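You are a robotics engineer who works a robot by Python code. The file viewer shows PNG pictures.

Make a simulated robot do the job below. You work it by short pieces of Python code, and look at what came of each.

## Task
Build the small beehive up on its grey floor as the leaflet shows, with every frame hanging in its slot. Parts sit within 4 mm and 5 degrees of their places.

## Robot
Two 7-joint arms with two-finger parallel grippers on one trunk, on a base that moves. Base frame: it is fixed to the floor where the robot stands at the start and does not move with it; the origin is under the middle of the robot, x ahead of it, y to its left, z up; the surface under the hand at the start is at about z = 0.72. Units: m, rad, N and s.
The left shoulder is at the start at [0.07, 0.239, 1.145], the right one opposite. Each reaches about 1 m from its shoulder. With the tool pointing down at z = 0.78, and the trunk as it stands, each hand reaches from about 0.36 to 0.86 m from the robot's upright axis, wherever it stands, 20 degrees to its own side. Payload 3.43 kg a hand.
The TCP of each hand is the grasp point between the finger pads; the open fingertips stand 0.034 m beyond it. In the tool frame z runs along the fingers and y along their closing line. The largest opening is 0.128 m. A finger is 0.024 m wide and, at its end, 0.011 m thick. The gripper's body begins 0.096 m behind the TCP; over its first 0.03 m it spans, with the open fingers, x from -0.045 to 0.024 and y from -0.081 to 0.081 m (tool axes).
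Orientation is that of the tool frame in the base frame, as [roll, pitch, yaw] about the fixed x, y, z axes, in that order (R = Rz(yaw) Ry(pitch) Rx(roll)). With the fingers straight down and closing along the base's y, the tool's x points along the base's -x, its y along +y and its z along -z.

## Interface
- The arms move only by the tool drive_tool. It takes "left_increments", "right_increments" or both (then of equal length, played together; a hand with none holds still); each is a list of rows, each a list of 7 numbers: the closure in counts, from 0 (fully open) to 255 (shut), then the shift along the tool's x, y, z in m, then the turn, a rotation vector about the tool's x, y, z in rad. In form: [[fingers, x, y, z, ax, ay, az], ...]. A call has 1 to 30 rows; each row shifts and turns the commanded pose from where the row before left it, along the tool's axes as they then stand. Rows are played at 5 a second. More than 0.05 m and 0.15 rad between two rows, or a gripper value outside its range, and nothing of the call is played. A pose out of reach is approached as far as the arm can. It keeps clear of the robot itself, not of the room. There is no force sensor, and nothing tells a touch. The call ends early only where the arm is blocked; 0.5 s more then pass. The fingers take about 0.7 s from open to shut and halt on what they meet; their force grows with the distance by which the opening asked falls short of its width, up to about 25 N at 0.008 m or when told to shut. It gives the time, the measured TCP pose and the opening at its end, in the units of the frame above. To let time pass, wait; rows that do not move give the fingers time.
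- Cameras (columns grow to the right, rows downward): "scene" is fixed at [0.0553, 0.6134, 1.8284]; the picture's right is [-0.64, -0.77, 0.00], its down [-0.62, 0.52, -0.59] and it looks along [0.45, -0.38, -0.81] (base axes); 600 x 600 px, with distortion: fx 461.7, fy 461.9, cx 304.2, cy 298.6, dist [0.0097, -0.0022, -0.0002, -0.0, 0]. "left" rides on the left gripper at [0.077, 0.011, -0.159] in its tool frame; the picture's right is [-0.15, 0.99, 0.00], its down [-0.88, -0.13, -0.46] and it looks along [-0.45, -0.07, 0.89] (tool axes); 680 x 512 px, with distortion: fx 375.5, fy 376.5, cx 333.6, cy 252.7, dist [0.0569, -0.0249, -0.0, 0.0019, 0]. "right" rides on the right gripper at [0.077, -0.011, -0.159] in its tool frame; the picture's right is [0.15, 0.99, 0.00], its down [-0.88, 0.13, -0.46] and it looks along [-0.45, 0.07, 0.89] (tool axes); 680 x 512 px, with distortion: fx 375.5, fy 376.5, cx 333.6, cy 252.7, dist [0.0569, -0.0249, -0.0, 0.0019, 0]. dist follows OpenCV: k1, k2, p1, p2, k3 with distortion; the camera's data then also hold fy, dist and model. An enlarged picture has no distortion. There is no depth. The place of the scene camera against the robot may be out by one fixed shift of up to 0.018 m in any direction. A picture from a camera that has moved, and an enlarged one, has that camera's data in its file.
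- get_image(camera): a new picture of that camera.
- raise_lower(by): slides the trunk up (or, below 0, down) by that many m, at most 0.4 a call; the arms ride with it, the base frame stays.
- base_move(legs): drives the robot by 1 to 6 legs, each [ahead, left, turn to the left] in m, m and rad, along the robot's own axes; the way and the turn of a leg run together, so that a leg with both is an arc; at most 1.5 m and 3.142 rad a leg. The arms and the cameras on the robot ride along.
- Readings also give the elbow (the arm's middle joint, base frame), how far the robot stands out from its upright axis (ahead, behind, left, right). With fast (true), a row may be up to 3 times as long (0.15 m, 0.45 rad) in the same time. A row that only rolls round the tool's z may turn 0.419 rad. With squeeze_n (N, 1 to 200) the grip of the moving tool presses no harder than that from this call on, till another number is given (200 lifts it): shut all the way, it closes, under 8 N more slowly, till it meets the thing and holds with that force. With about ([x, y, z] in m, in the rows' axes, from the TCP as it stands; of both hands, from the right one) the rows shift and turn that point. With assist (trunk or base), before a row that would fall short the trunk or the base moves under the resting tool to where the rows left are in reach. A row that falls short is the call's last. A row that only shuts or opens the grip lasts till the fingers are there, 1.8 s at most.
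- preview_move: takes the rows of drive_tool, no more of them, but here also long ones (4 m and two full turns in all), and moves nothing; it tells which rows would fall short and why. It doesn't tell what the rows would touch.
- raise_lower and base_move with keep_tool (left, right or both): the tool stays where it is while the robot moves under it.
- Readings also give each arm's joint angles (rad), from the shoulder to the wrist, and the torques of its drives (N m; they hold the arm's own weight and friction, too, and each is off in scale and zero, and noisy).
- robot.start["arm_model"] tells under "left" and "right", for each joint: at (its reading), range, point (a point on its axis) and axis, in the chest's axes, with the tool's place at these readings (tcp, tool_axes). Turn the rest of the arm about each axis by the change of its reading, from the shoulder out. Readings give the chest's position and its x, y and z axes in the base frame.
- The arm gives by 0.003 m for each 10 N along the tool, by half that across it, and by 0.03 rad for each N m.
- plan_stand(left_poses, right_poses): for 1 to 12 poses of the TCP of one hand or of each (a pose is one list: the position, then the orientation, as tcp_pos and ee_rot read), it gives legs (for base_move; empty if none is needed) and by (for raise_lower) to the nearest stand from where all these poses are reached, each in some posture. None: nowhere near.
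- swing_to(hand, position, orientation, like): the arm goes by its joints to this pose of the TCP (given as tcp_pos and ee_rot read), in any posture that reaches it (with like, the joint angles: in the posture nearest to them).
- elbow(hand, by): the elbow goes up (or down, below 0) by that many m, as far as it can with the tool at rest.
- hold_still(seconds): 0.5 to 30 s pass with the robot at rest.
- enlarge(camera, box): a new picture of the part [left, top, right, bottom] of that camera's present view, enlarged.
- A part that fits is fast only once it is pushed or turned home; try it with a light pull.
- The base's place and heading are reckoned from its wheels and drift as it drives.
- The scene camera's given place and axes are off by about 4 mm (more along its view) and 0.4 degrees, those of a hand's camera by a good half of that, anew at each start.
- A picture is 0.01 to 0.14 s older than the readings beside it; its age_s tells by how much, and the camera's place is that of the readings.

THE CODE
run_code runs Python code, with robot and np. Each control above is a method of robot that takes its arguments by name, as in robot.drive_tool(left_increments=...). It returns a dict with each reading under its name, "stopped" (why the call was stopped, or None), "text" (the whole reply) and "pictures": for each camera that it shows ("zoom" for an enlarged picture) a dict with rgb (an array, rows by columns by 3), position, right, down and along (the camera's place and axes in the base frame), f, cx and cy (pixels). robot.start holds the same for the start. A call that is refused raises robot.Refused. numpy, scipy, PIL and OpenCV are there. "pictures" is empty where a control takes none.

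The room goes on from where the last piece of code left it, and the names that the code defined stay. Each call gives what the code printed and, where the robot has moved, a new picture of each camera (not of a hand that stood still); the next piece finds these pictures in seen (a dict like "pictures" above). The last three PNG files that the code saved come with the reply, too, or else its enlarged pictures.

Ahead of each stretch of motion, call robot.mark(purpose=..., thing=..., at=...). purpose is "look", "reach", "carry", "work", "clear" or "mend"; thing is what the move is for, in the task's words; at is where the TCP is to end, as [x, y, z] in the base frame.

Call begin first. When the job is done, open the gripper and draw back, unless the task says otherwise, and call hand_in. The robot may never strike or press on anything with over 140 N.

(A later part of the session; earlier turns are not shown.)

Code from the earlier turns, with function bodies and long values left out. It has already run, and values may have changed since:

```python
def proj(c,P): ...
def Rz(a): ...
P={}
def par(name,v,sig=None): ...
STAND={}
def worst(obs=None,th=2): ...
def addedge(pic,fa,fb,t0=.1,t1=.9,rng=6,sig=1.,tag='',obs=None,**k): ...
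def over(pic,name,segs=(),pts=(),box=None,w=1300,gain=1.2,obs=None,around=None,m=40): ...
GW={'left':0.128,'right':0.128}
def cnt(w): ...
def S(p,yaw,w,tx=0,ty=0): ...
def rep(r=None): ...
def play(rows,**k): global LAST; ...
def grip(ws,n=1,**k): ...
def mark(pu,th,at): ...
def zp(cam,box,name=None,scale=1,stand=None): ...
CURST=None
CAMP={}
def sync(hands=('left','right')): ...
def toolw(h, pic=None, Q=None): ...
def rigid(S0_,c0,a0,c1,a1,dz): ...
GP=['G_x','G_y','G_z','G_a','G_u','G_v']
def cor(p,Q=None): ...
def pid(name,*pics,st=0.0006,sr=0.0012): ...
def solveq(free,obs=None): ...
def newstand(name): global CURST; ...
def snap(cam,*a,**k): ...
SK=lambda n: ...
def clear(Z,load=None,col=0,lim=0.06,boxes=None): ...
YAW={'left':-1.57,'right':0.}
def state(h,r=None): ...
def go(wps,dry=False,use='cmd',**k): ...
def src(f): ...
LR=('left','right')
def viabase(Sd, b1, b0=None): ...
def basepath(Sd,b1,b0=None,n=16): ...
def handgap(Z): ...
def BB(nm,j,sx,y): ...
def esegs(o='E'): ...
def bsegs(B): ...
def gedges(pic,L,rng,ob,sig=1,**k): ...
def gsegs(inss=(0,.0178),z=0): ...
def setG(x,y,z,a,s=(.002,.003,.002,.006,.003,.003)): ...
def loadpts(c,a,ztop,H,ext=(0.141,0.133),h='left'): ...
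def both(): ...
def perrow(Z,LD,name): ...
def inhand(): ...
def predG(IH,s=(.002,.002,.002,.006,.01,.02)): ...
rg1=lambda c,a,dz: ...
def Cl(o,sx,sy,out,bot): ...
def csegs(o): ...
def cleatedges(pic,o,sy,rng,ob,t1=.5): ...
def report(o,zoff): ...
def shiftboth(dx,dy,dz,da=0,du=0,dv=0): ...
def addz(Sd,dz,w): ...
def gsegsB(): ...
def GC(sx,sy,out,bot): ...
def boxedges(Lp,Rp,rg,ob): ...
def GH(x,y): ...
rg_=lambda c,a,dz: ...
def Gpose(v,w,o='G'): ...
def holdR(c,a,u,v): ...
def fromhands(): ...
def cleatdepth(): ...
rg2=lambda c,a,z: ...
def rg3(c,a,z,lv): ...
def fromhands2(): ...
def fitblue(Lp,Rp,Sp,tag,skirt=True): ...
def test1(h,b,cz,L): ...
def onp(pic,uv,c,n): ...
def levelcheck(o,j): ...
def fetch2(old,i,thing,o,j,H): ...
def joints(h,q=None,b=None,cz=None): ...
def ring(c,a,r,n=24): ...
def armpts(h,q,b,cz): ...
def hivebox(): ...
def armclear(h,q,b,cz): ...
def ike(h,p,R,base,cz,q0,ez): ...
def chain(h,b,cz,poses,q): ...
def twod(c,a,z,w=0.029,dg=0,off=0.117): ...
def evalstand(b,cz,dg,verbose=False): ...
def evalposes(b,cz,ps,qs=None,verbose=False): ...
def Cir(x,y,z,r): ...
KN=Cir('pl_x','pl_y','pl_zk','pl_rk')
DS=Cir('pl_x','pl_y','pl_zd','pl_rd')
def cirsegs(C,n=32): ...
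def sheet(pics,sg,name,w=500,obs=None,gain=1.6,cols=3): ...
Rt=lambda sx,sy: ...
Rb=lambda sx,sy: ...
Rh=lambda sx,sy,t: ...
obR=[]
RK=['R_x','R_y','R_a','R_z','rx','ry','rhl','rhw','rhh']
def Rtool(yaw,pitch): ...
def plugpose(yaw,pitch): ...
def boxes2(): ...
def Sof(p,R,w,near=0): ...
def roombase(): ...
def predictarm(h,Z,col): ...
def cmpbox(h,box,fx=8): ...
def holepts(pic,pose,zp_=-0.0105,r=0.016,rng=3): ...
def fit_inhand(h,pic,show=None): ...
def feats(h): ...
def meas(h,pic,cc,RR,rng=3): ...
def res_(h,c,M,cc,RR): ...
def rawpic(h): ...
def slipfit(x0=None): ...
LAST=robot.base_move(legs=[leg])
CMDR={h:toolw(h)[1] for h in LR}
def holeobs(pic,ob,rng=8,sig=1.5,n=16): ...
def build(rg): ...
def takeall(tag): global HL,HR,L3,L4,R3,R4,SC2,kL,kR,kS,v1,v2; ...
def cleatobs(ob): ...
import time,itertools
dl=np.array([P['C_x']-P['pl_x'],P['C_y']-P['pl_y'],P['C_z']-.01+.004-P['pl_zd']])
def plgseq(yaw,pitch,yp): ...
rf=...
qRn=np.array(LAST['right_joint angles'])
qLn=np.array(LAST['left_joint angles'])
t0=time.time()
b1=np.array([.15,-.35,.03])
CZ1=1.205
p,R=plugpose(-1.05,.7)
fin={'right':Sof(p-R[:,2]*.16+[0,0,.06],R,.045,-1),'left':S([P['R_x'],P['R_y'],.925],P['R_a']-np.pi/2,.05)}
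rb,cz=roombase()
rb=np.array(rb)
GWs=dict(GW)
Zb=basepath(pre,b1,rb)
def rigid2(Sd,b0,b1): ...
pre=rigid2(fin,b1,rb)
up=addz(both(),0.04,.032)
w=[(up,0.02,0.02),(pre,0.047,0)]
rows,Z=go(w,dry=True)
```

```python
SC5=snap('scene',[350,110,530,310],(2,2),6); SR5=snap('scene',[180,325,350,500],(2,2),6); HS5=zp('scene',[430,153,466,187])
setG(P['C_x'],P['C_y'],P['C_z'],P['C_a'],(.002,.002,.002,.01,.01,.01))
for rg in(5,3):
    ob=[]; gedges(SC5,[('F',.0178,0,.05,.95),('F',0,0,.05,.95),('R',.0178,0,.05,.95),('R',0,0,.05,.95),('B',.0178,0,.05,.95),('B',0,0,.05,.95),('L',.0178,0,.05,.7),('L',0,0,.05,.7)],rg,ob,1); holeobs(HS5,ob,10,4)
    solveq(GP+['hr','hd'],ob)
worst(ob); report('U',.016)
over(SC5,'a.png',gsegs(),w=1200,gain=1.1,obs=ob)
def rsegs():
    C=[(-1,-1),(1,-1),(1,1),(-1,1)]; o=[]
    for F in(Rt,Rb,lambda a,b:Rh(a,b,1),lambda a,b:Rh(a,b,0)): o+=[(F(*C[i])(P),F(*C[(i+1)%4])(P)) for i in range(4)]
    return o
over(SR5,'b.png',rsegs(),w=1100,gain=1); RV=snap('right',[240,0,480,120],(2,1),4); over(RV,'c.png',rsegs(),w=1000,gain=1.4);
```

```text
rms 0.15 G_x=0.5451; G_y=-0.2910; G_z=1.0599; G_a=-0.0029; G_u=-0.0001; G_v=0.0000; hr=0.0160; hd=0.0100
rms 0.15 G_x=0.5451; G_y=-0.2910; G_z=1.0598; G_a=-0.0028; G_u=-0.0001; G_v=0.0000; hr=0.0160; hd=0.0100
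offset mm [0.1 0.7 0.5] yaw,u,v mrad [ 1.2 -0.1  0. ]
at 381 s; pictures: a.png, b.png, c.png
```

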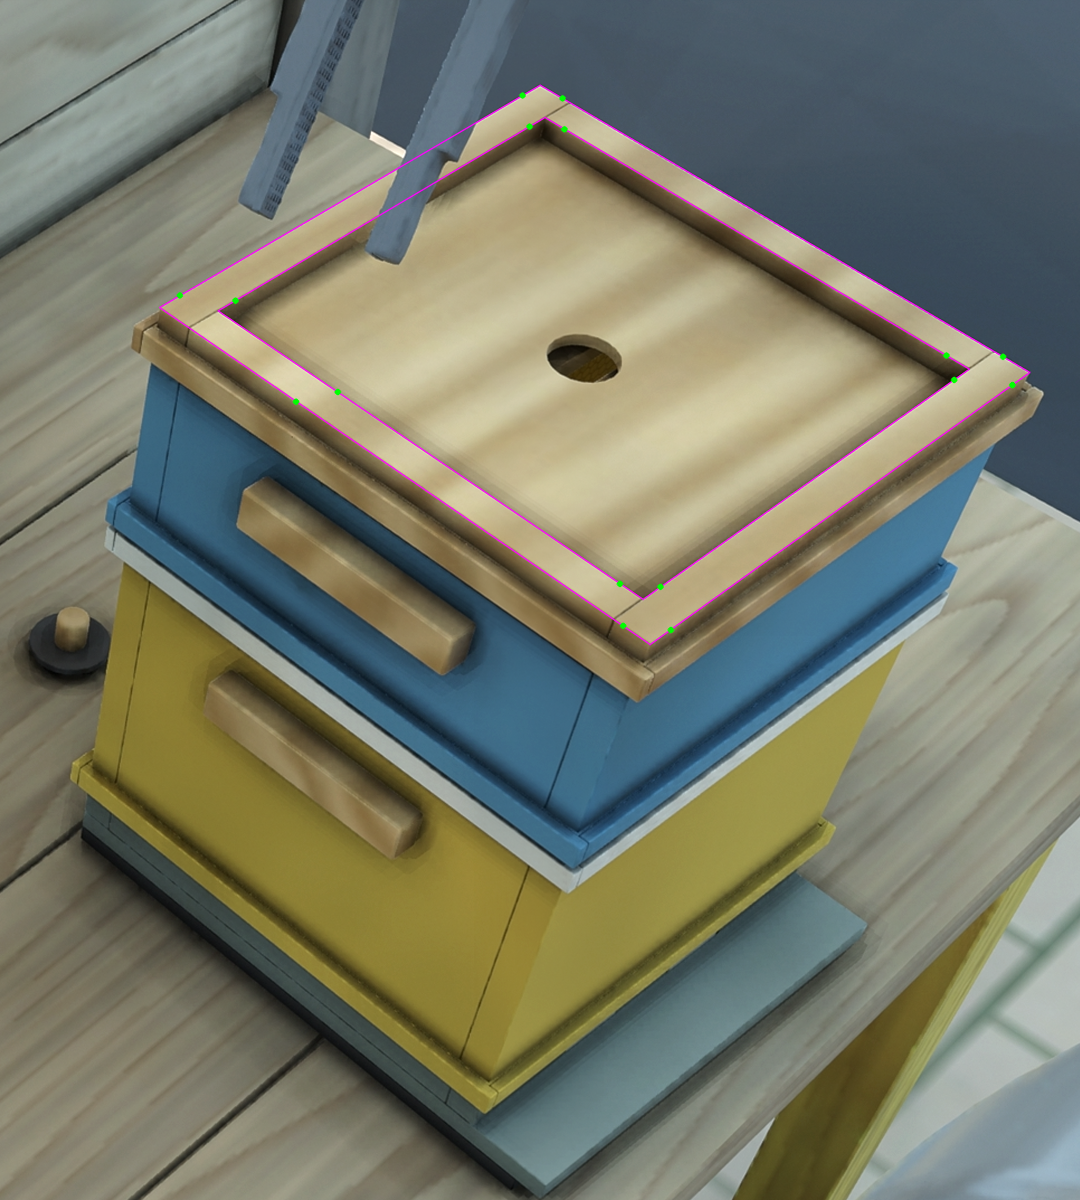

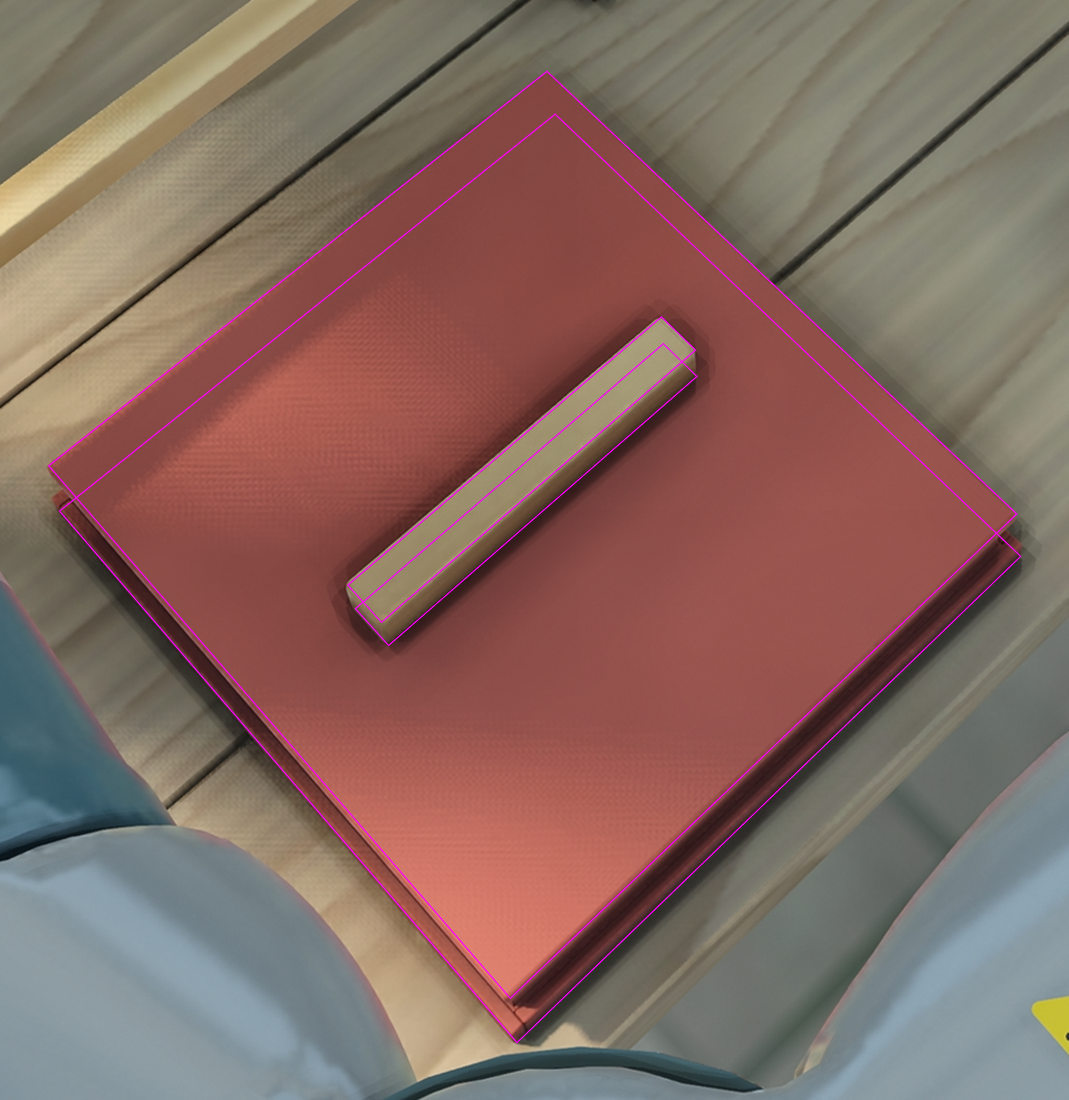

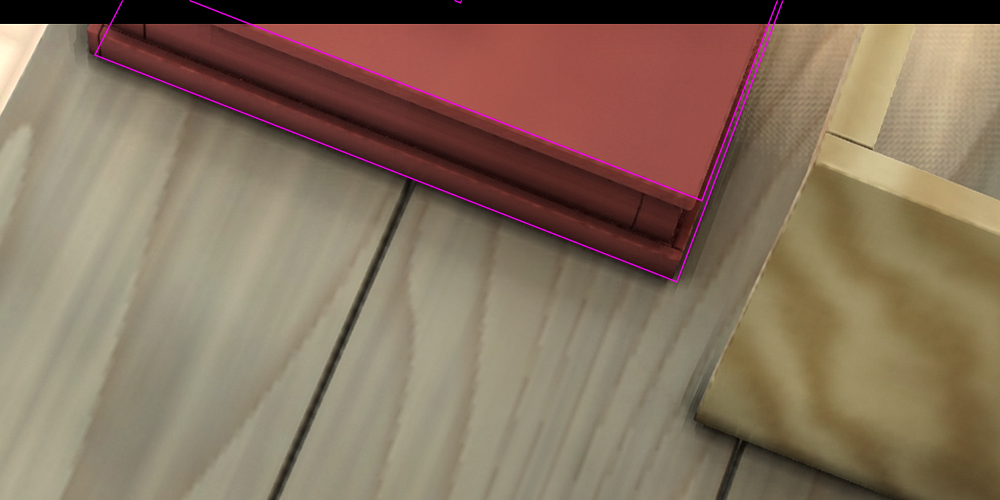

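```python
for k in 'xyza': par('C_'+k,P['G_'+k],0.0005 if k!='a' else .002)
def legfor(b1):
    rb=np.array(roombase()[0]); da=b1[2]-rb[2]; d=Rz(-rb[2])@np.r_[b1[:2]-rb[:2],0]; v_=Rz(-da/2)@d*((da/2)/np.sin(da/2) if abs(da)>1e-6 else 1)
    def at(t):
        th=da*t; dd=Rz(rb[2])@Rz(th/2)@(v_*t)*(np.sin(th/2)/(th/2) if abs(th)>1e-9 else 1); return np.r_[rb[:2]+dd[:2],rb[2]+th]
    return [float(v_[0]),float(v_[1]),float(da)],at
leg,at=legfor(b1); rb,cz=roombase(); rb=np.array(rb); Sd=both(); print(leg)
for h in LR: Sd[h][6]=GW[h]
Zb=[]
for t in np.linspace(0,1,11):
    s=rigid2(Sd,rb,at(t)); Zb.append(np.r_[s['left'],s['right']])
    if round(t*10)%2==0: print(at(t).round(3),[armclear(h,np.array(LAST[h+'_joint angles']),tuple(at(t)),cz)[0] for h in LR])
for dz in np.linspace(0,CZ1-cz,6)[1:]:
    z=Zb[10].copy(); z[[2,9]]+=dz; Zb.append(z); print(round(dz,2),[armclear(h,np.array(LAST[h+'_joint angles']),tuple(b1),cz+dz)[0] for h in LR])
Zb=np.array(Zb); clear(Zb,None,0,.15); clear(Zb,None,1,.15)
def basego(leg,name):
    global LAST,CMDR
    old=CURST; oldP=[P[k] for k in SK(old)]; oldS=STAND[old].copy()
    LAST=robot.base_move(legs=[leg]); newstand(name)
    dd=Rz(oldP[2])@(STAND[name]-oldS)+oldS-STAND[name]
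    for k,v in zip(SK(name),(dd[0]+oldP[0],dd[1]+oldP[1],oldP[2])): par(k,v,0.008 if k[-1]!='a' else 0.015)
    sync()
    for h in LR: YAW[h]+=leg[2]
    CMDR={h:toolw(h)[1] for h in LR}; rep()
```

```text
[0.2222006950014359, -0.2960538808133221, 0.2226712302296411]
[-0.047 -0.038 -0.193] [{'hive': 534, 'leaflet': 669, 'shelf': 688, 'wall': 569}, {'hive': 191, 'leaflet': 340, 'shelf': 412, 'wall': 366}]
[-0.013 -0.103 -0.148] [{'hive': 487, 'leaflet': 639, 'shelf': 660, 'wall': 567}, {'hive': 197, 'leaflet': 318, 'shelf': 407, 'wall': 323}]
[ 0.023 -0.168 -0.104] [{'hive': 444, 'leaflet': 610, 'shelf': 632, 'wall': 564}, {'hive': 217, 'leaflet': 300, 'shelf': 408, 'wall': 278}]
[ 0.063 -0.23  -0.059] [{'hive': 405, 'leaflet': 582, 'shelf': 606, 'wall': 559}, {'hive': 240, 'leaflet': 288, 'shelf': 416, 'wall': 233}]
[ 0.105 -0.291 -0.015] [{'hive': 371, 'leaflet': 554, 'shelf': 581, 'wall': 551}, {'hive': 259, 'leaflet': 283, 'shelf': 429, 'wall': 187}]
[ 0.15 -0.35  0.03] [{'hive': 343, 'leaflet': 527, 'shelf': 558, 'wall': 542}, {'hive': 286, 'leaflet': 287, 'shelf': 444, 'wall': 143}]
-0.04 [{'hive': 308, 'leaflet': 508, 'shelf': 529, 'wall': 534}, {'hive': 253, 'leaflet': 272, 'shelf': 411, 'wall': 124}]
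-0.08 [{'hive': 274, 'leaflet': 490, 'shelf': 501, 'wall': 529}, {'hive': 223, 'leaflet': 263, 'shelf': 379, 'wall': 113}]
-0.12 [{'hive': 241, 'leaflet': 471, 'shelf': 476, 'wall': 526}, {'hive': 196, 'leaflet': 255, 'shelf': 349, 'wall': 112}]
-0.17 [{'hive': 212, 'leaflet': 452, 'shelf': 452, 'wall': 526}, {'hive': 173, 'leaflet': 249, 'shelf': 321, 'wall': 112}]
-0.21 [{'hive': 185, 'leaflet': 434, 'shelf': 431, 'wall': 526}, {'hive': 157, 'leaflet': 245, 'shelf': 295, 'wall': 112}]
15 rows; clearance: fingers-rack 130@15, fingers-roof 109@15
15 rows; clearance: hand-hive 107@14, fingers-hive 56@0, fingers-leaflet 98@14, hand-wall 68@13, hand-leaflet 143@14, fingers-leaflet base 98@14, fingers-shelf 93@15
at 381 s; pictures: none, as the robot has not moved
```

```python
mark('reach','plug',plugpose(-1.05,.7)[0])
basego(leg,'sH')
RV=snap('right',[0,0,680,345],(3,2),2.5); LV=snap('left',[100,0,600,345],(2,2),2.5)
pls=lambda:cirsegs(KN)+cirsegs(DS)
over(RV,'a.png',pls()+gsegs(),w=1400,gain=1.3); over(LV,'b.png',rsegs(),w=1100,gain=1.2);
```

```text
left [ 0.4577  0.3958  1.13   -1.5239  0.0035  0.0036] w 0.0498 q [ 1.3   1.82 -1.51  1.7   1.61 -1.37 -1.66] el [0.13 0.32 1.43]
right [ 0.8388 -0.3749  1.1497 -1.0625  0.6163  0.3425] w 0.0447 q [ 1.3   0.35 -1.23  1.06 -1.22  1.53 -1.39] el [ 0.64 -0.69  1.31]
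t 384.3 base [0.1545, -0.3442, 0.031] chest [0.1613, -0.3432, 1.4119] stopped None
at 384 s; pictures: scene, right, left, a.png, b.png
```

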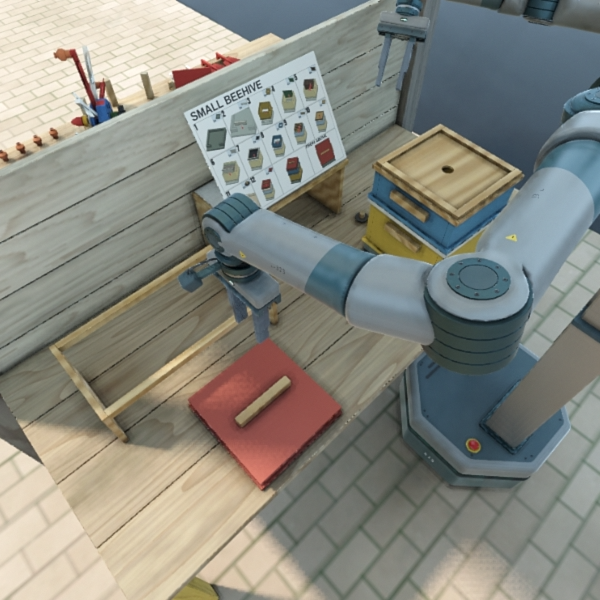

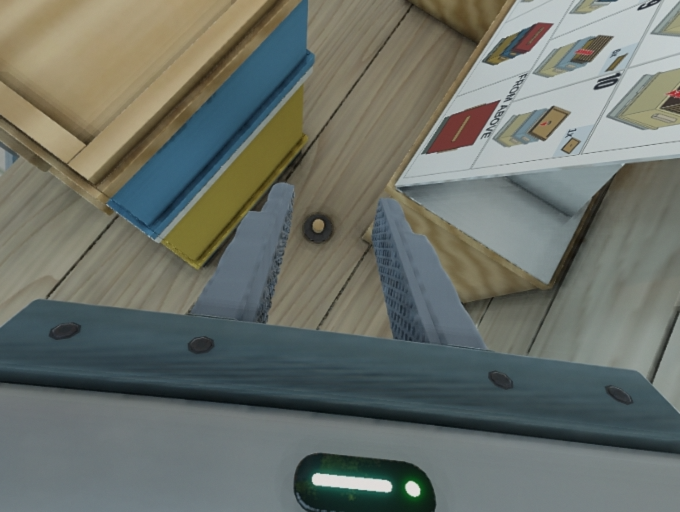

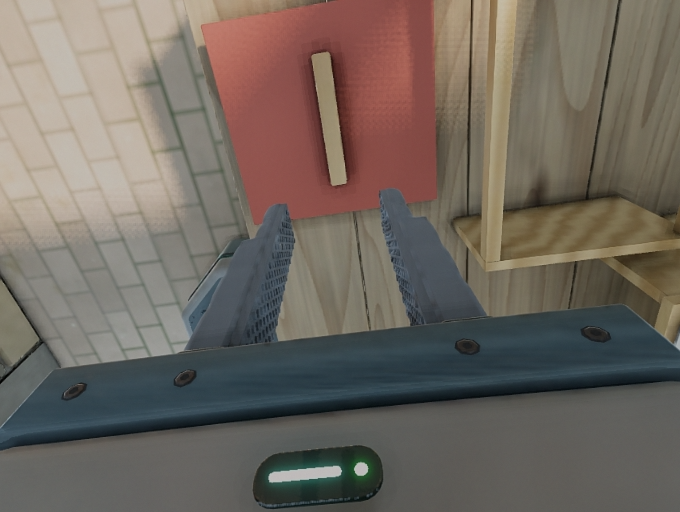

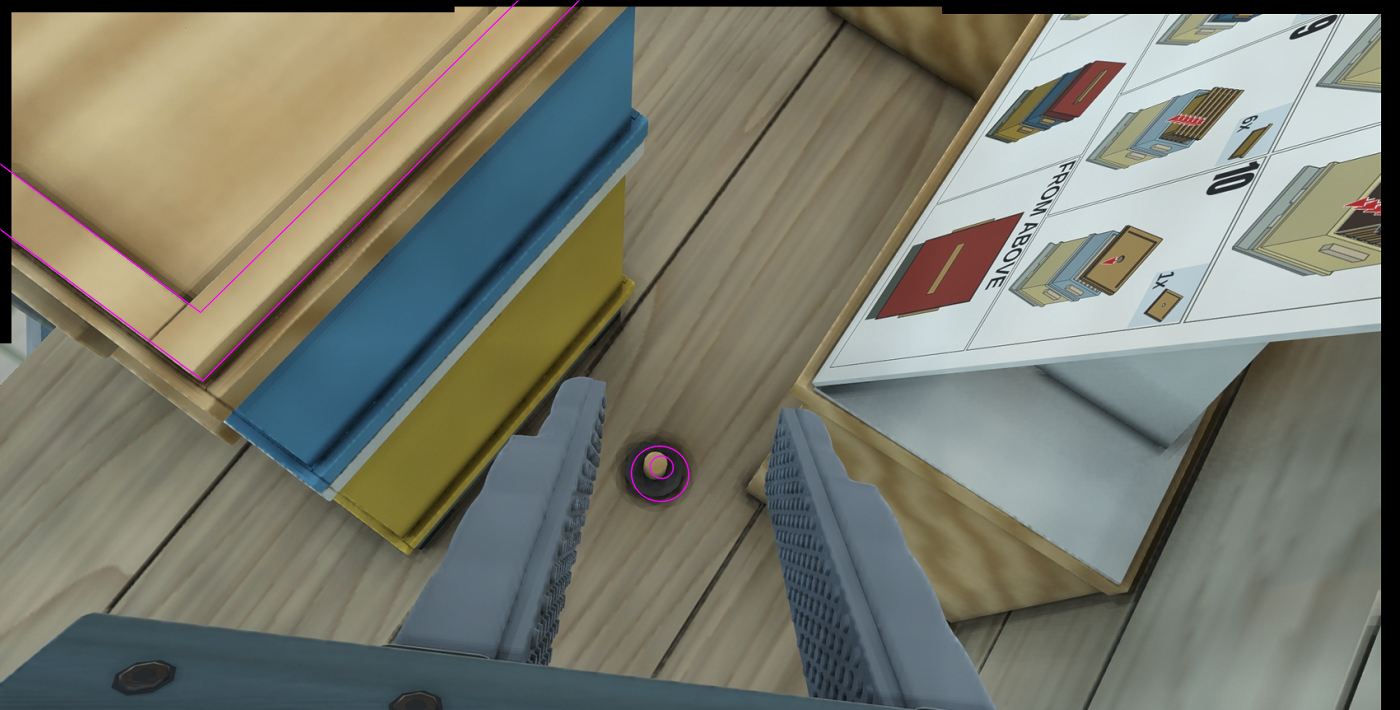

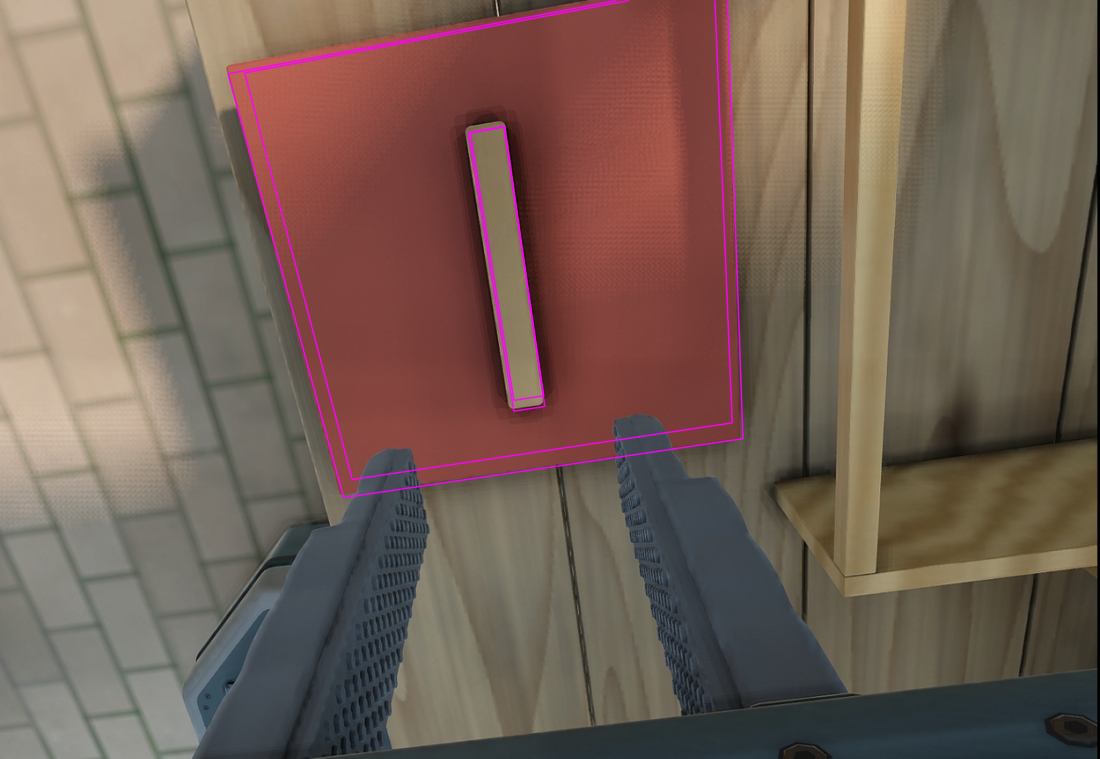

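```python
def roofedges(pic,L,rg,ob,sig=1):
    c={'F':((-1,-1),(-1,1)),'B':((1,-1),(1,1)),'L':((-1,1),(1,1)),'R':((-1,-1),(1,-1))}
    for side,kind,t0,t1 in L:
        F={'t':Rt,'b':Rb,'h':lambda a,b:Rh(a,b,1),'k':lambda a,b:Rh(a,b,0)}[kind]
        addedge(pic,F(*c[side][0]),F(*c[side][1]),t0,t1,rg,sig,'roof'+side+kind,ob)
kR=pid('RVa',RV,st=.001); kL=pid('LVa',LV,st=.001)
for k,s_ in zip(RK,(.002,.002,.006,.003,.002,.002,.002,.001,.003)): par(k,P[k],s_)
for rg in(12,5):
    obH=[]; gedges(RV,[('B',0,0,.03,.6),('B',.0178,0,.03,.55),('R',.0178,0,.68,.97),('R',0,0,.7,.97)],rg,obH)
    roofedges(LV,[('F','t',.1,.9),('B','t',.05,.9),('R','t',.25,.65),('L','t',.05,.7),('F','h',.1,.9),('B','h',.1,.9)],rg,obH)
    roofedges(SR5,[('R','t',.05,.95),('B','t',.05,.95),('B','h',.1,.9),('F','h',.1,.9),('F','k',.1,.9),('F','b',.1,.9),('L','b',.1,.9),('F','t',.1,.9)],4,obH)
    obH+=[(o[0],o[1],o[2],o[3],o[4]*2,o[5]) for o in obR]
    solveq(SK('sH')+RK+kR+kL,obH)
worst(obH); print([float(round(P[k]*1000,1)) for k in kL+kR])
sync(); CMDR={h:toolw(h)[1] for h in LR}; print(state('right'))
LAST=robot.raise_lower(by=float(CZ1-LAST['chest position'][2])); sync(); rep()
RV2=snap('right',[200,100,460,345],(2,2),5); LV2=snap('left',[40,0,640,400],(2,2),2)
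over(RV2,'a.png',pls(),w=1000,gain=1.5); over(LV2,'b.png',rsegs(),w=1200,gain=1.2);
```

```text
no edge right GB0.0178
rms 0.92 sH_x=-0.0059; sH_y=-0.0064; sH_a=-0.0069; R_x=0.4537; R_y=0.4002; R_a=0.0611; R_z=0.7592; rx=0.1388; ry=0.1305; rhl=0.0792; rhw=0.0108; rhh=0.0241
no edge right GB0.0178
rms 0.92 sH_x=-0.0059; sH_y=-0.0064; sH_a=-0.0070; R_x=0.4537; R_y=0.4002; R_a=0.0611; R_z=0.7592; rx=0.1388; ry=0.1305; rhl=0.0792; rhw=0.0108; rhh=0.0241
scene roofFk [3.5 3.5]
[1.3, -0.4, -0.6, -0.9, -0.1, 1.2, -1.3, 0.2, 0.6, 0.5, 0.5, 0.1]
[ 0.8411 -0.3746  1.1497 -1.0597  0.6154  0.3442  0.045 ]
left [ 0.4553  0.3959  0.9224 -1.5194  0.0016  0.0038] w 0.0498 q [ 1.29  1.82 -1.5   1.7   1.61 -1.36 -1.66] el [0.13 0.32 1.23]
right [ 0.8407 -0.3733  0.9443 -1.0576  0.6131  0.344 ] w 0.0447 q [ 1.31  0.35 -1.23  1.06 -1.22  1.52 -1.39] el [ 0.64 -0.68  1.11]
t 387.5 base [0.1544, -0.3442, 0.033] chest [0.161, -0.3425, 1.2071] stopped None
at 388 s; pictures: scene, right, left, a.png, b.png
```

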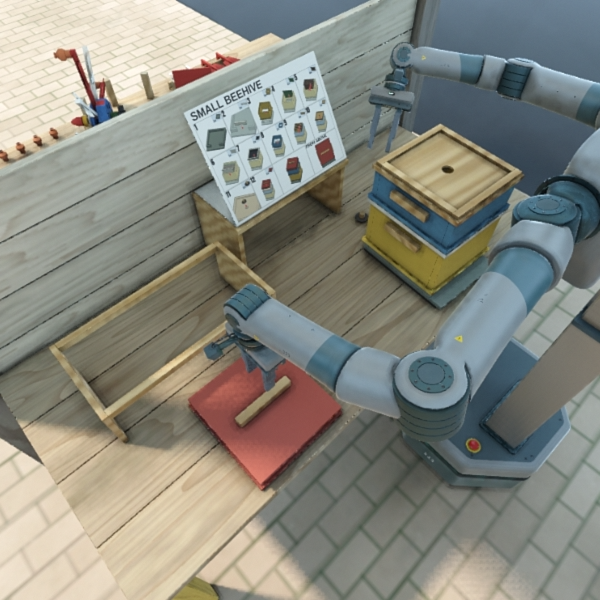

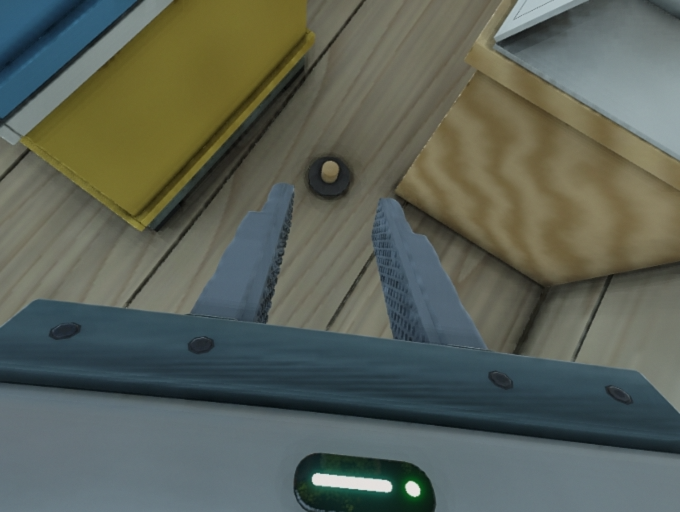

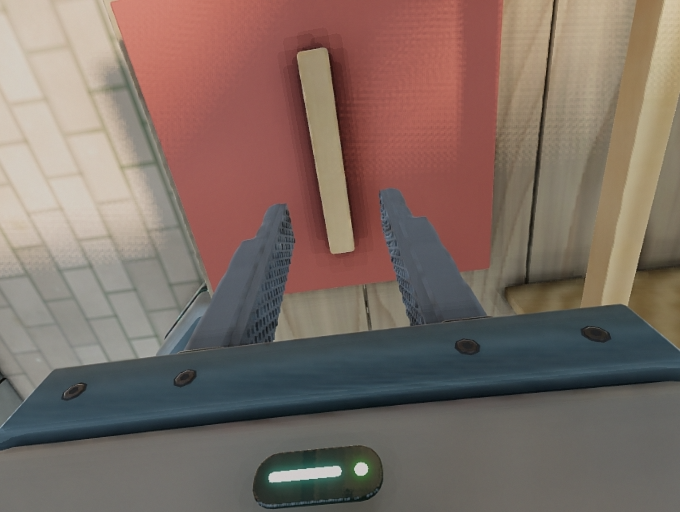

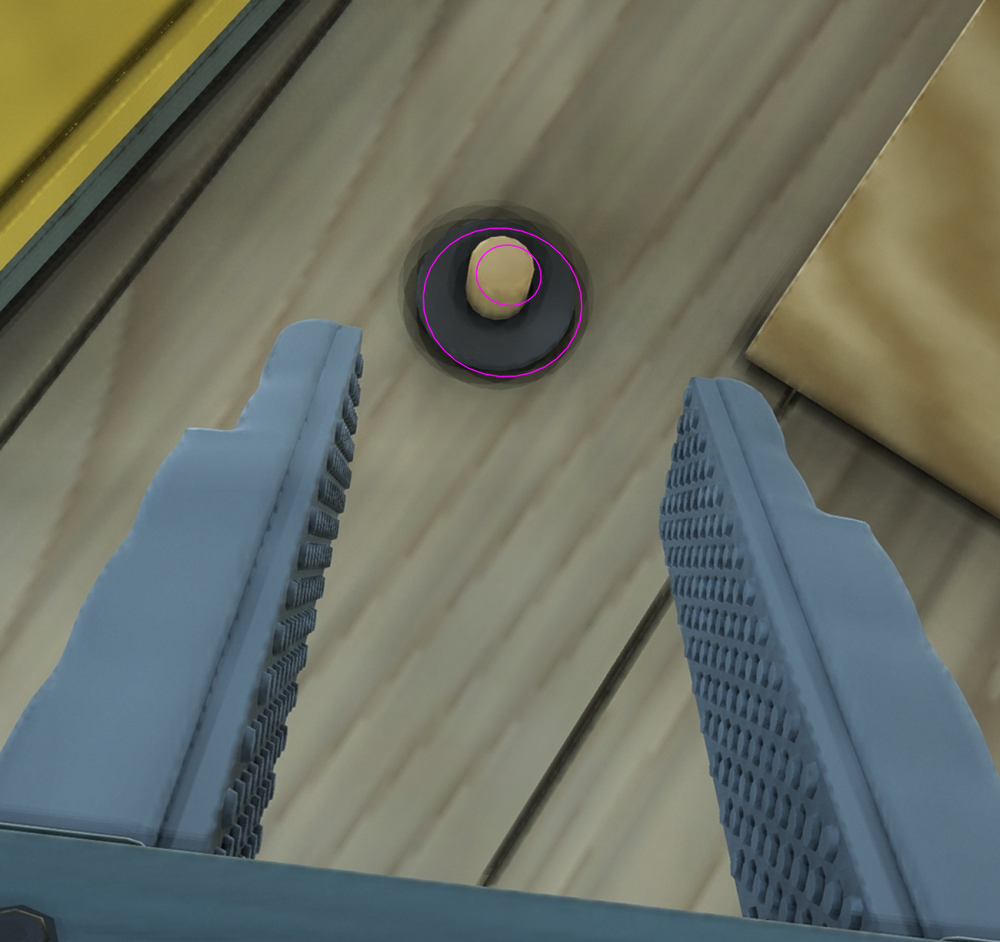

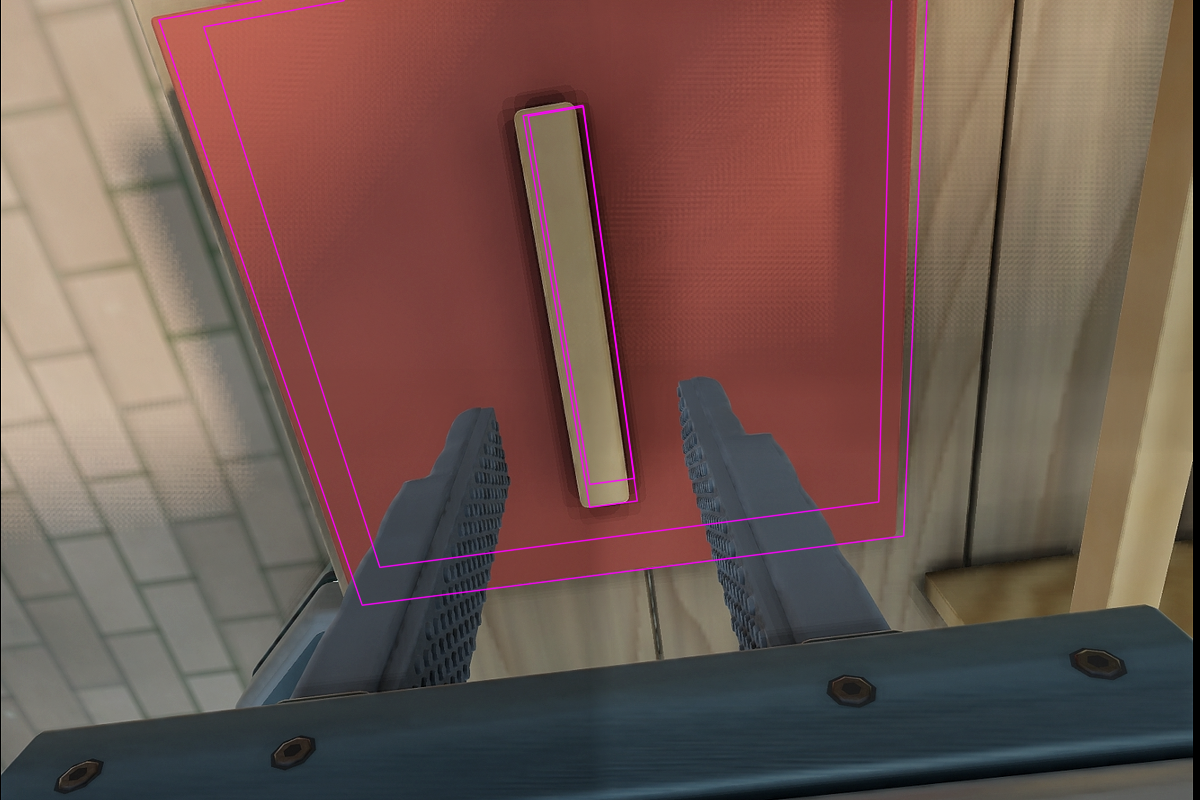

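```python
PZ1=zp('right',[290,145,370,205]); PS1=zp('scene',[345,203,378,232])
KB=Cir('pl_x','pl_y','pl_zd','pl_rk')
VP1=over(PZ1,'a.png',pls(),w=1000,gain=2.2); VPS=over(PS1,'b.png',pls(),w=1000,gain=1.8)
print(PZ1['f'],PZ1['rgb'].shape,PS1['f'])
```

```text
3194.7 (513, 680, 3) 7301.8
at 388 s; pictures: a.png, b.png
```

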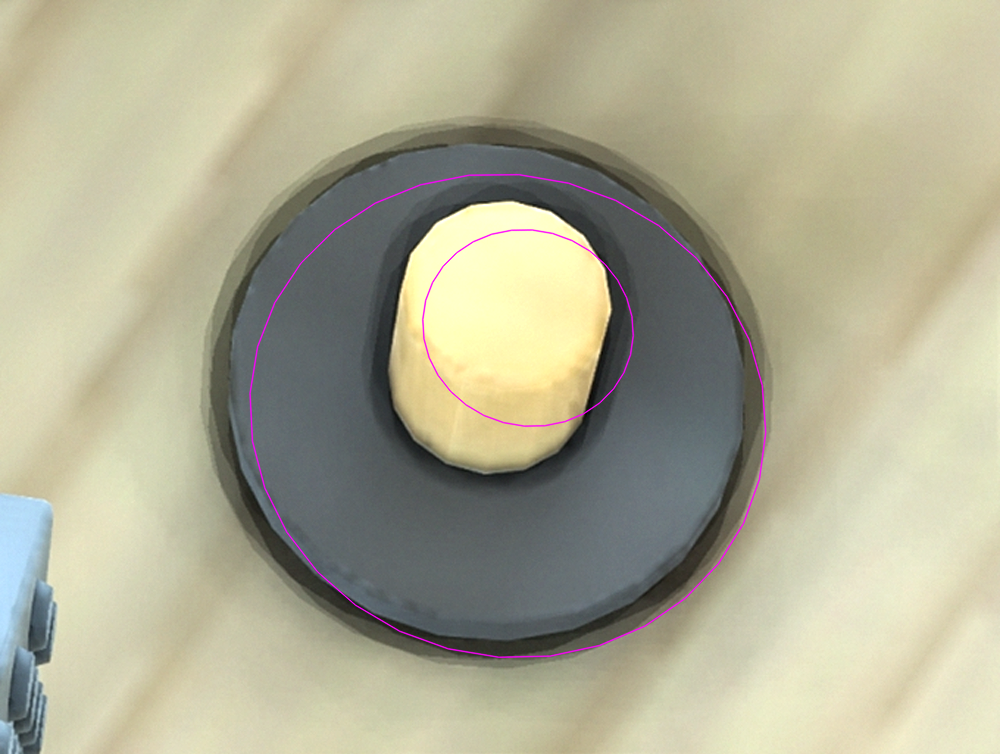

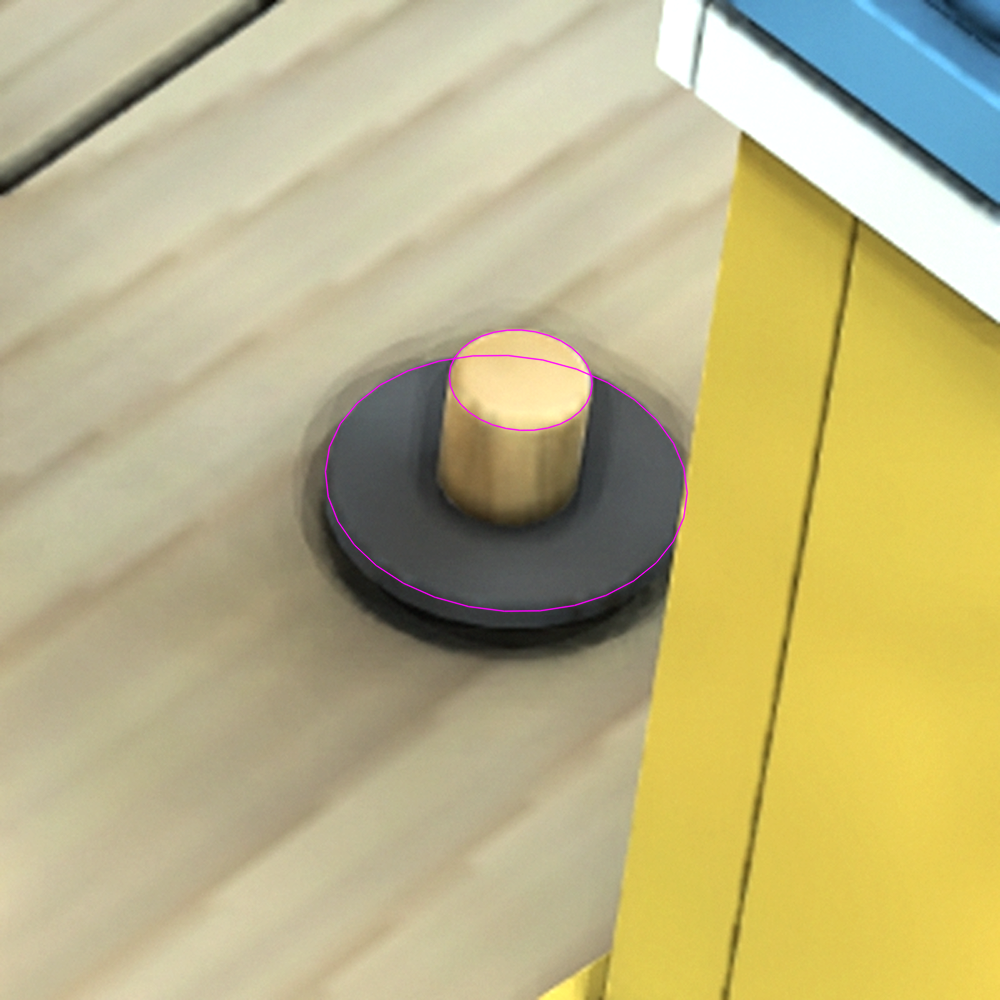

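```python
PL0=(P['pl_x'],P['pl_y'])
def cirobs(ob,v,C,pts,sig=3,tag='cir'):
    c=cor(v); ts=np.linspace(0,2*np.pi,360,endpoint=False); uv=np.array([proj(c,C(t)(P)) for t in ts]); ctr=uv.mean(0)
    for q in np.array(pts,float):
        t=ts[np.argmin(np.linalg.norm(uv-q,axis=1))]
        ob.append((v,'l',(lambda Q,t=t:[C(t-.02)(Q),C(t+.02)(Q)]),q[None],sig,tag))
par('pl_x',P['pl_x'],.005);par('pl_y',P['pl_y'],.005)
for it in range(3):
    ob=[]; cirobs(ob,VP1,DS,[(480,143),(230,370),(744,400),(650,208),(300,210)]); cirobs(ob,VP1,KN,[(500,201),(610,300),(410,258)]); cirobs(ob,VP1,KB,[(490,473),(389,365),(582,422)])
    solveq(['pl_x','pl_y'],ob)
worst(ob)
p,R=plugpose(-1.05,.7)
A=Sof(p-R[:,2]*.10+[0,0,.01],R,.04,-1); B=Sof(p-R[:,2]*.04,R,.034,-1)
w=[({'right':A},0.04,0.04),({'right':B},0.025,0)]
rows,Z=go(w,dry=True); clear(Z,None,0,.1,boxes=boxes2()); print(predictarm('right',np.r_[Z,[Sof(p,R,.03,-1)]],0))
mark('reach','plug',p); go(w); rep()
u=proj(cor(CAMP['right']),np.array([P['pl_x'],P['pl_y'],.73])); print(u)
PZ2=zp('right',[u[0]-60,u[1]-45,u[0]+60,u[1]+45]); VP2=over(PZ2,'a.png',pls(),w=1000,gain=2.0)
```

```text
rms 1.52 pl_x=0.7777; pl_y=-0.2583
rms 0.67 pl_x=0.7777; pl_y=-0.2581
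rms 0.67 pl_x=0.7777; pl_y=-0.2581
7 rows; every row is in reach
7 rows; clearance: hand-wall 70@0, fingers-shelf 36@7, hand-hive 64@7, fingers-hive 73@7, hand-shelf 65@7, hand-leaflet base 77@7, hand-leaflet 74@7
({'hive': 53, 'leaflet': 141, 'shelf': 136, 'wall': 107}, array([ 0.61, -0.61,  1.01]), np.float64(0.0), array([ 1.08,  0.16, -1.32,  0.91, -1.34,  1.28, -1.49]))
7 rows right err [ 0.8  1.8 -1.   4.5  0.5 -1.6] w 0.0337
left [ 0.4553  0.3959  0.9224 -1.5194  0.0016  0.0038] w 0.0498 q [ 1.29  1.82 -1.5   1.7   1.61 -1.36 -1.66] el [0.13 0.32 1.23]
right [ 0.8003 -0.2943  0.7905 -1.0455  0.6077  0.3467] w 0.0337 q [ 1.11  0.21 -1.3   0.99 -1.33  1.32 -1.46] el [ 0.62 -0.63  1.02]
t 389.5 base [0.1544, -0.3442, 0.033] chest [0.1609, -0.3421, 1.2071] stopped None
[329.6952 199.0542]
at 389 s; pictures: scene, right, a.png
```

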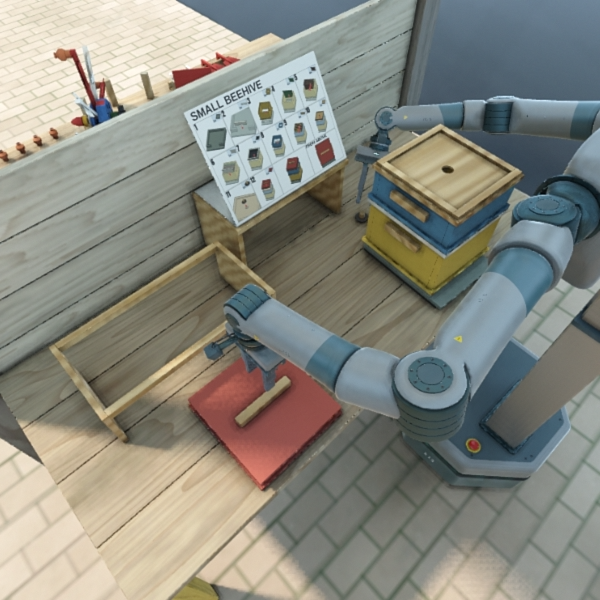

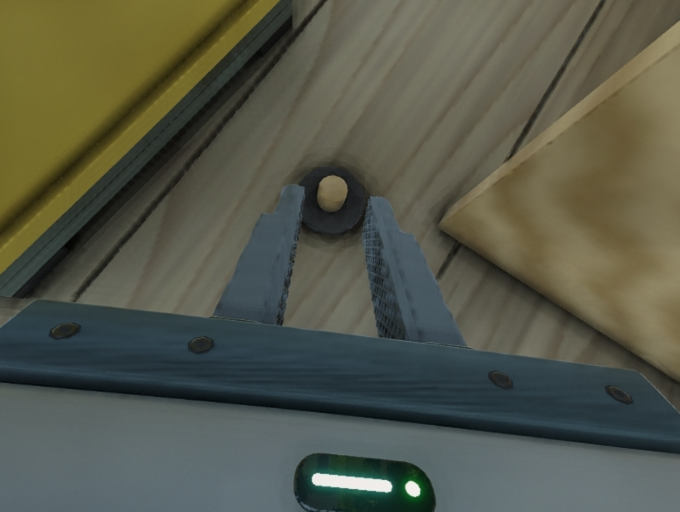

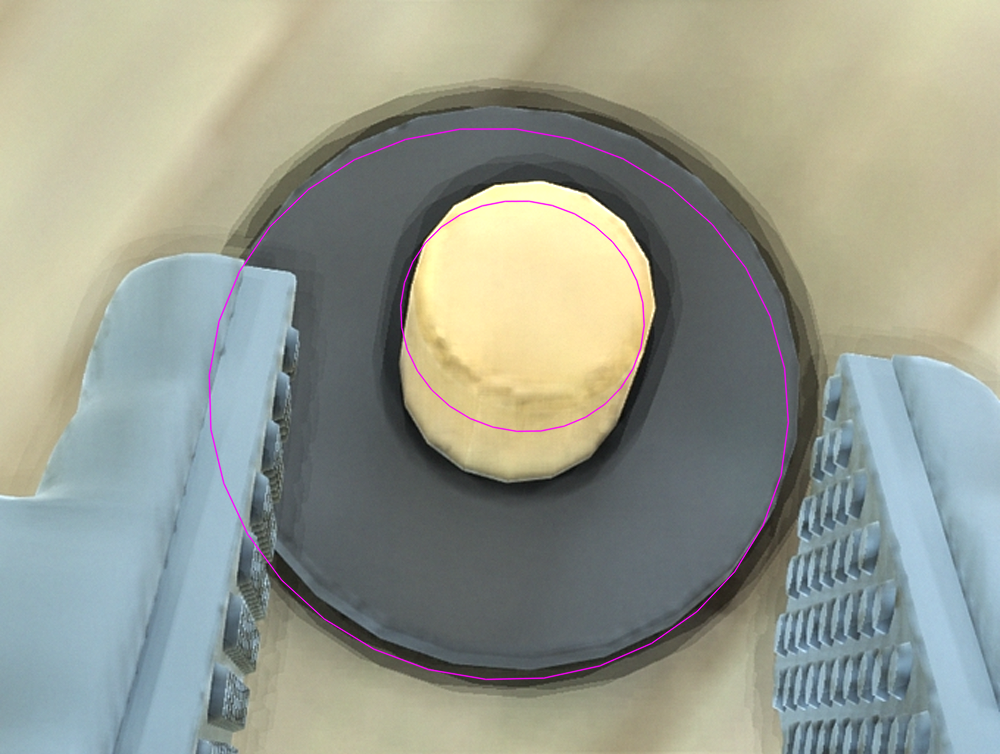

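```python
for it in range(3):
    ob=[]; cirobs(ob,VP2,DS,[(500,107),(799,400),(690,177),(310,182)]); cirobs(ob,VP2,KN,[(535,181),(655,300),(424,237)]); cirobs(ob,VP2,KB,[(512,483),(400,365),(610,437)])
    solveq(['pl_x','pl_y'],ob)
worst(ob)
p,R=plugpose(-1.05,.7); gP=Sof(p,R,.03,-1)
go([({'right':gP},0.014,0)])
e=R.T@(state('right')[:3]-p); print('err in tool mm',(e*1000).round(1),'dz',(state('right')[2]-p[2])*1000)
u=proj(cor(CAMP['right']),np.array([P['pl_x'],P['pl_y'],.73])); print(u)
PZ3=zp('right',[u[0]-66,u[1]-50,u[0]+66,u[1]+50]); VP3=over(PZ3,'a.png',pls(),w=1000,gain=2.0)
PS2=zp('scene',[340,193,382,235]); over(PS2,'b.png',w=900,gain=1.7);
```

```text
rms 0.84 pl_x=0.7774; pl_y=-0.2562
rms 0.65 pl_x=0.7774; pl_y=-0.2562
rms 0.65 pl_x=0.7774; pl_y=-0.2562
4 rows right err [ 0.9 -2.   2.3  3.2 -0.5  0.3] w 0.0299
err in tool mm [-0.3 -0.2 -3.2] dz 2.257793473278036
[332.6558 219.8753]
at 391 s; pictures: scene, right, a.png, b.png
```

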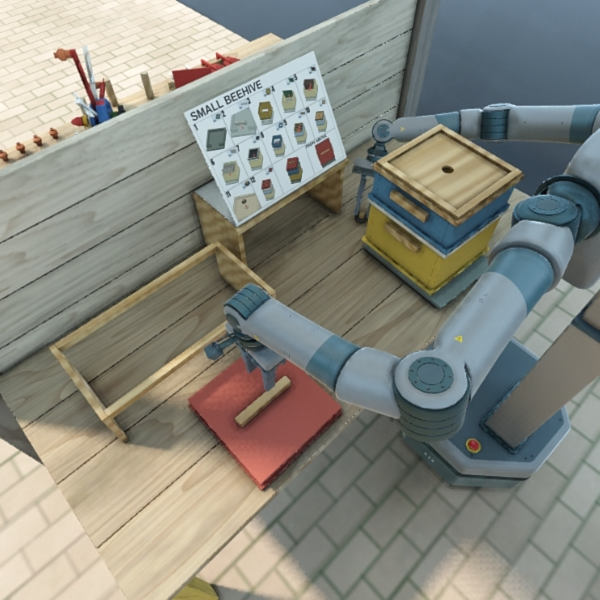

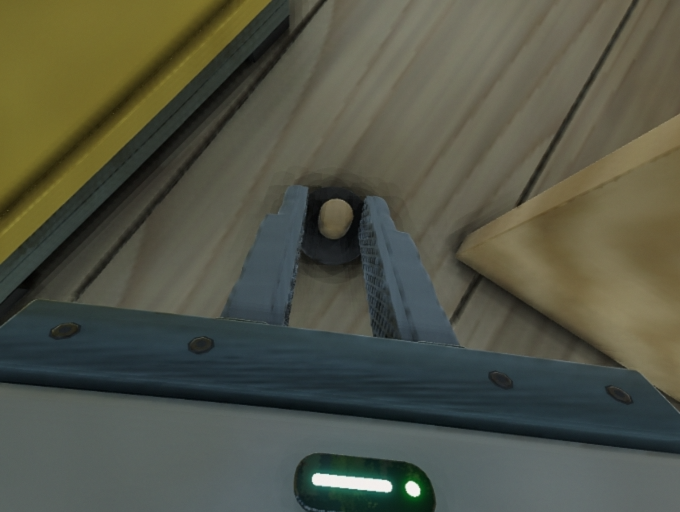

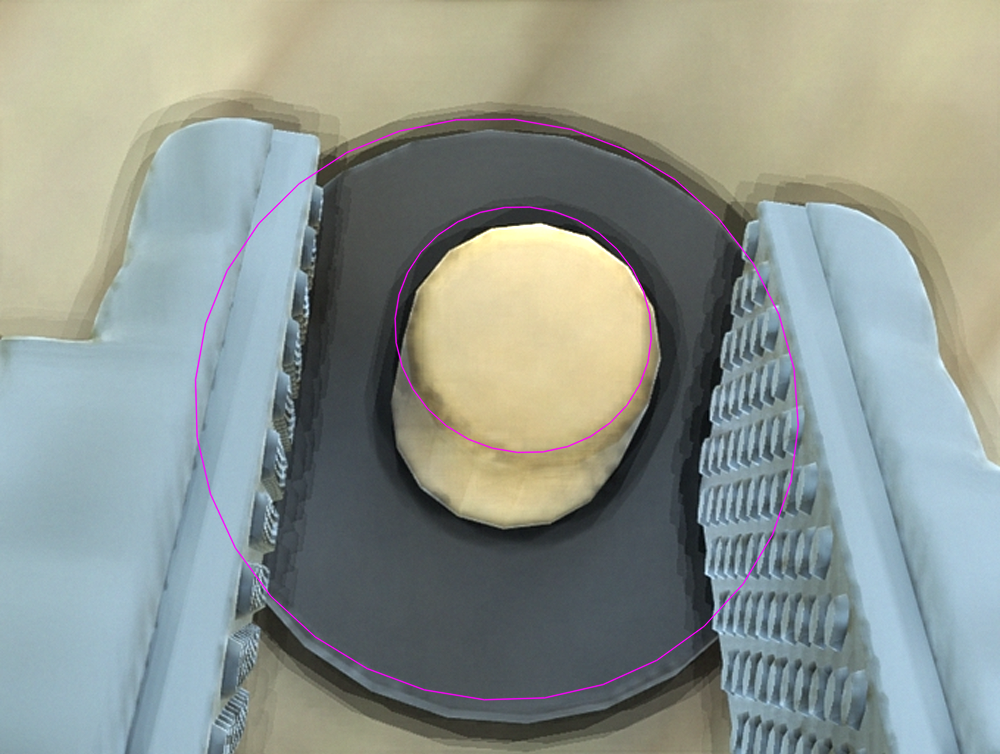

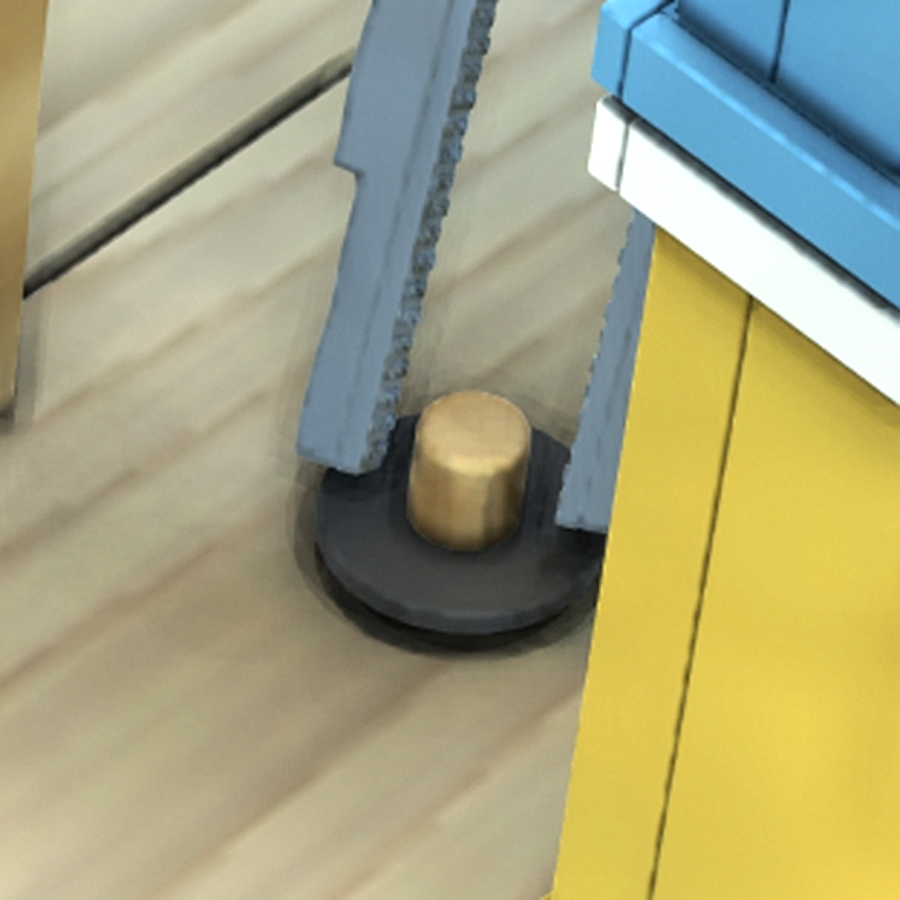

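```python
play({'right':[[cnt(.03),0,0.0003,0.003,0,0,0]]}); grip({'right':0}); sync(('right',))
e=R.T@(state('right')[:3]-p); print('err in tool mm',(e*1000).round(1))
PZ4=zp('right',[267,170,399,270]); VP4=over(PZ4,'a.png',pls(),w=1000,gain=2.0)
PS3=zp('scene',[340,193,382,235]); over(PS3,'b.png',w=900,gain=1.7);
```

```text
{'right': 0.0163}
err in tool mm [ 3.5  0.3 -0.7]
at 392 s; pictures: scene, right, a.png, b.png
```

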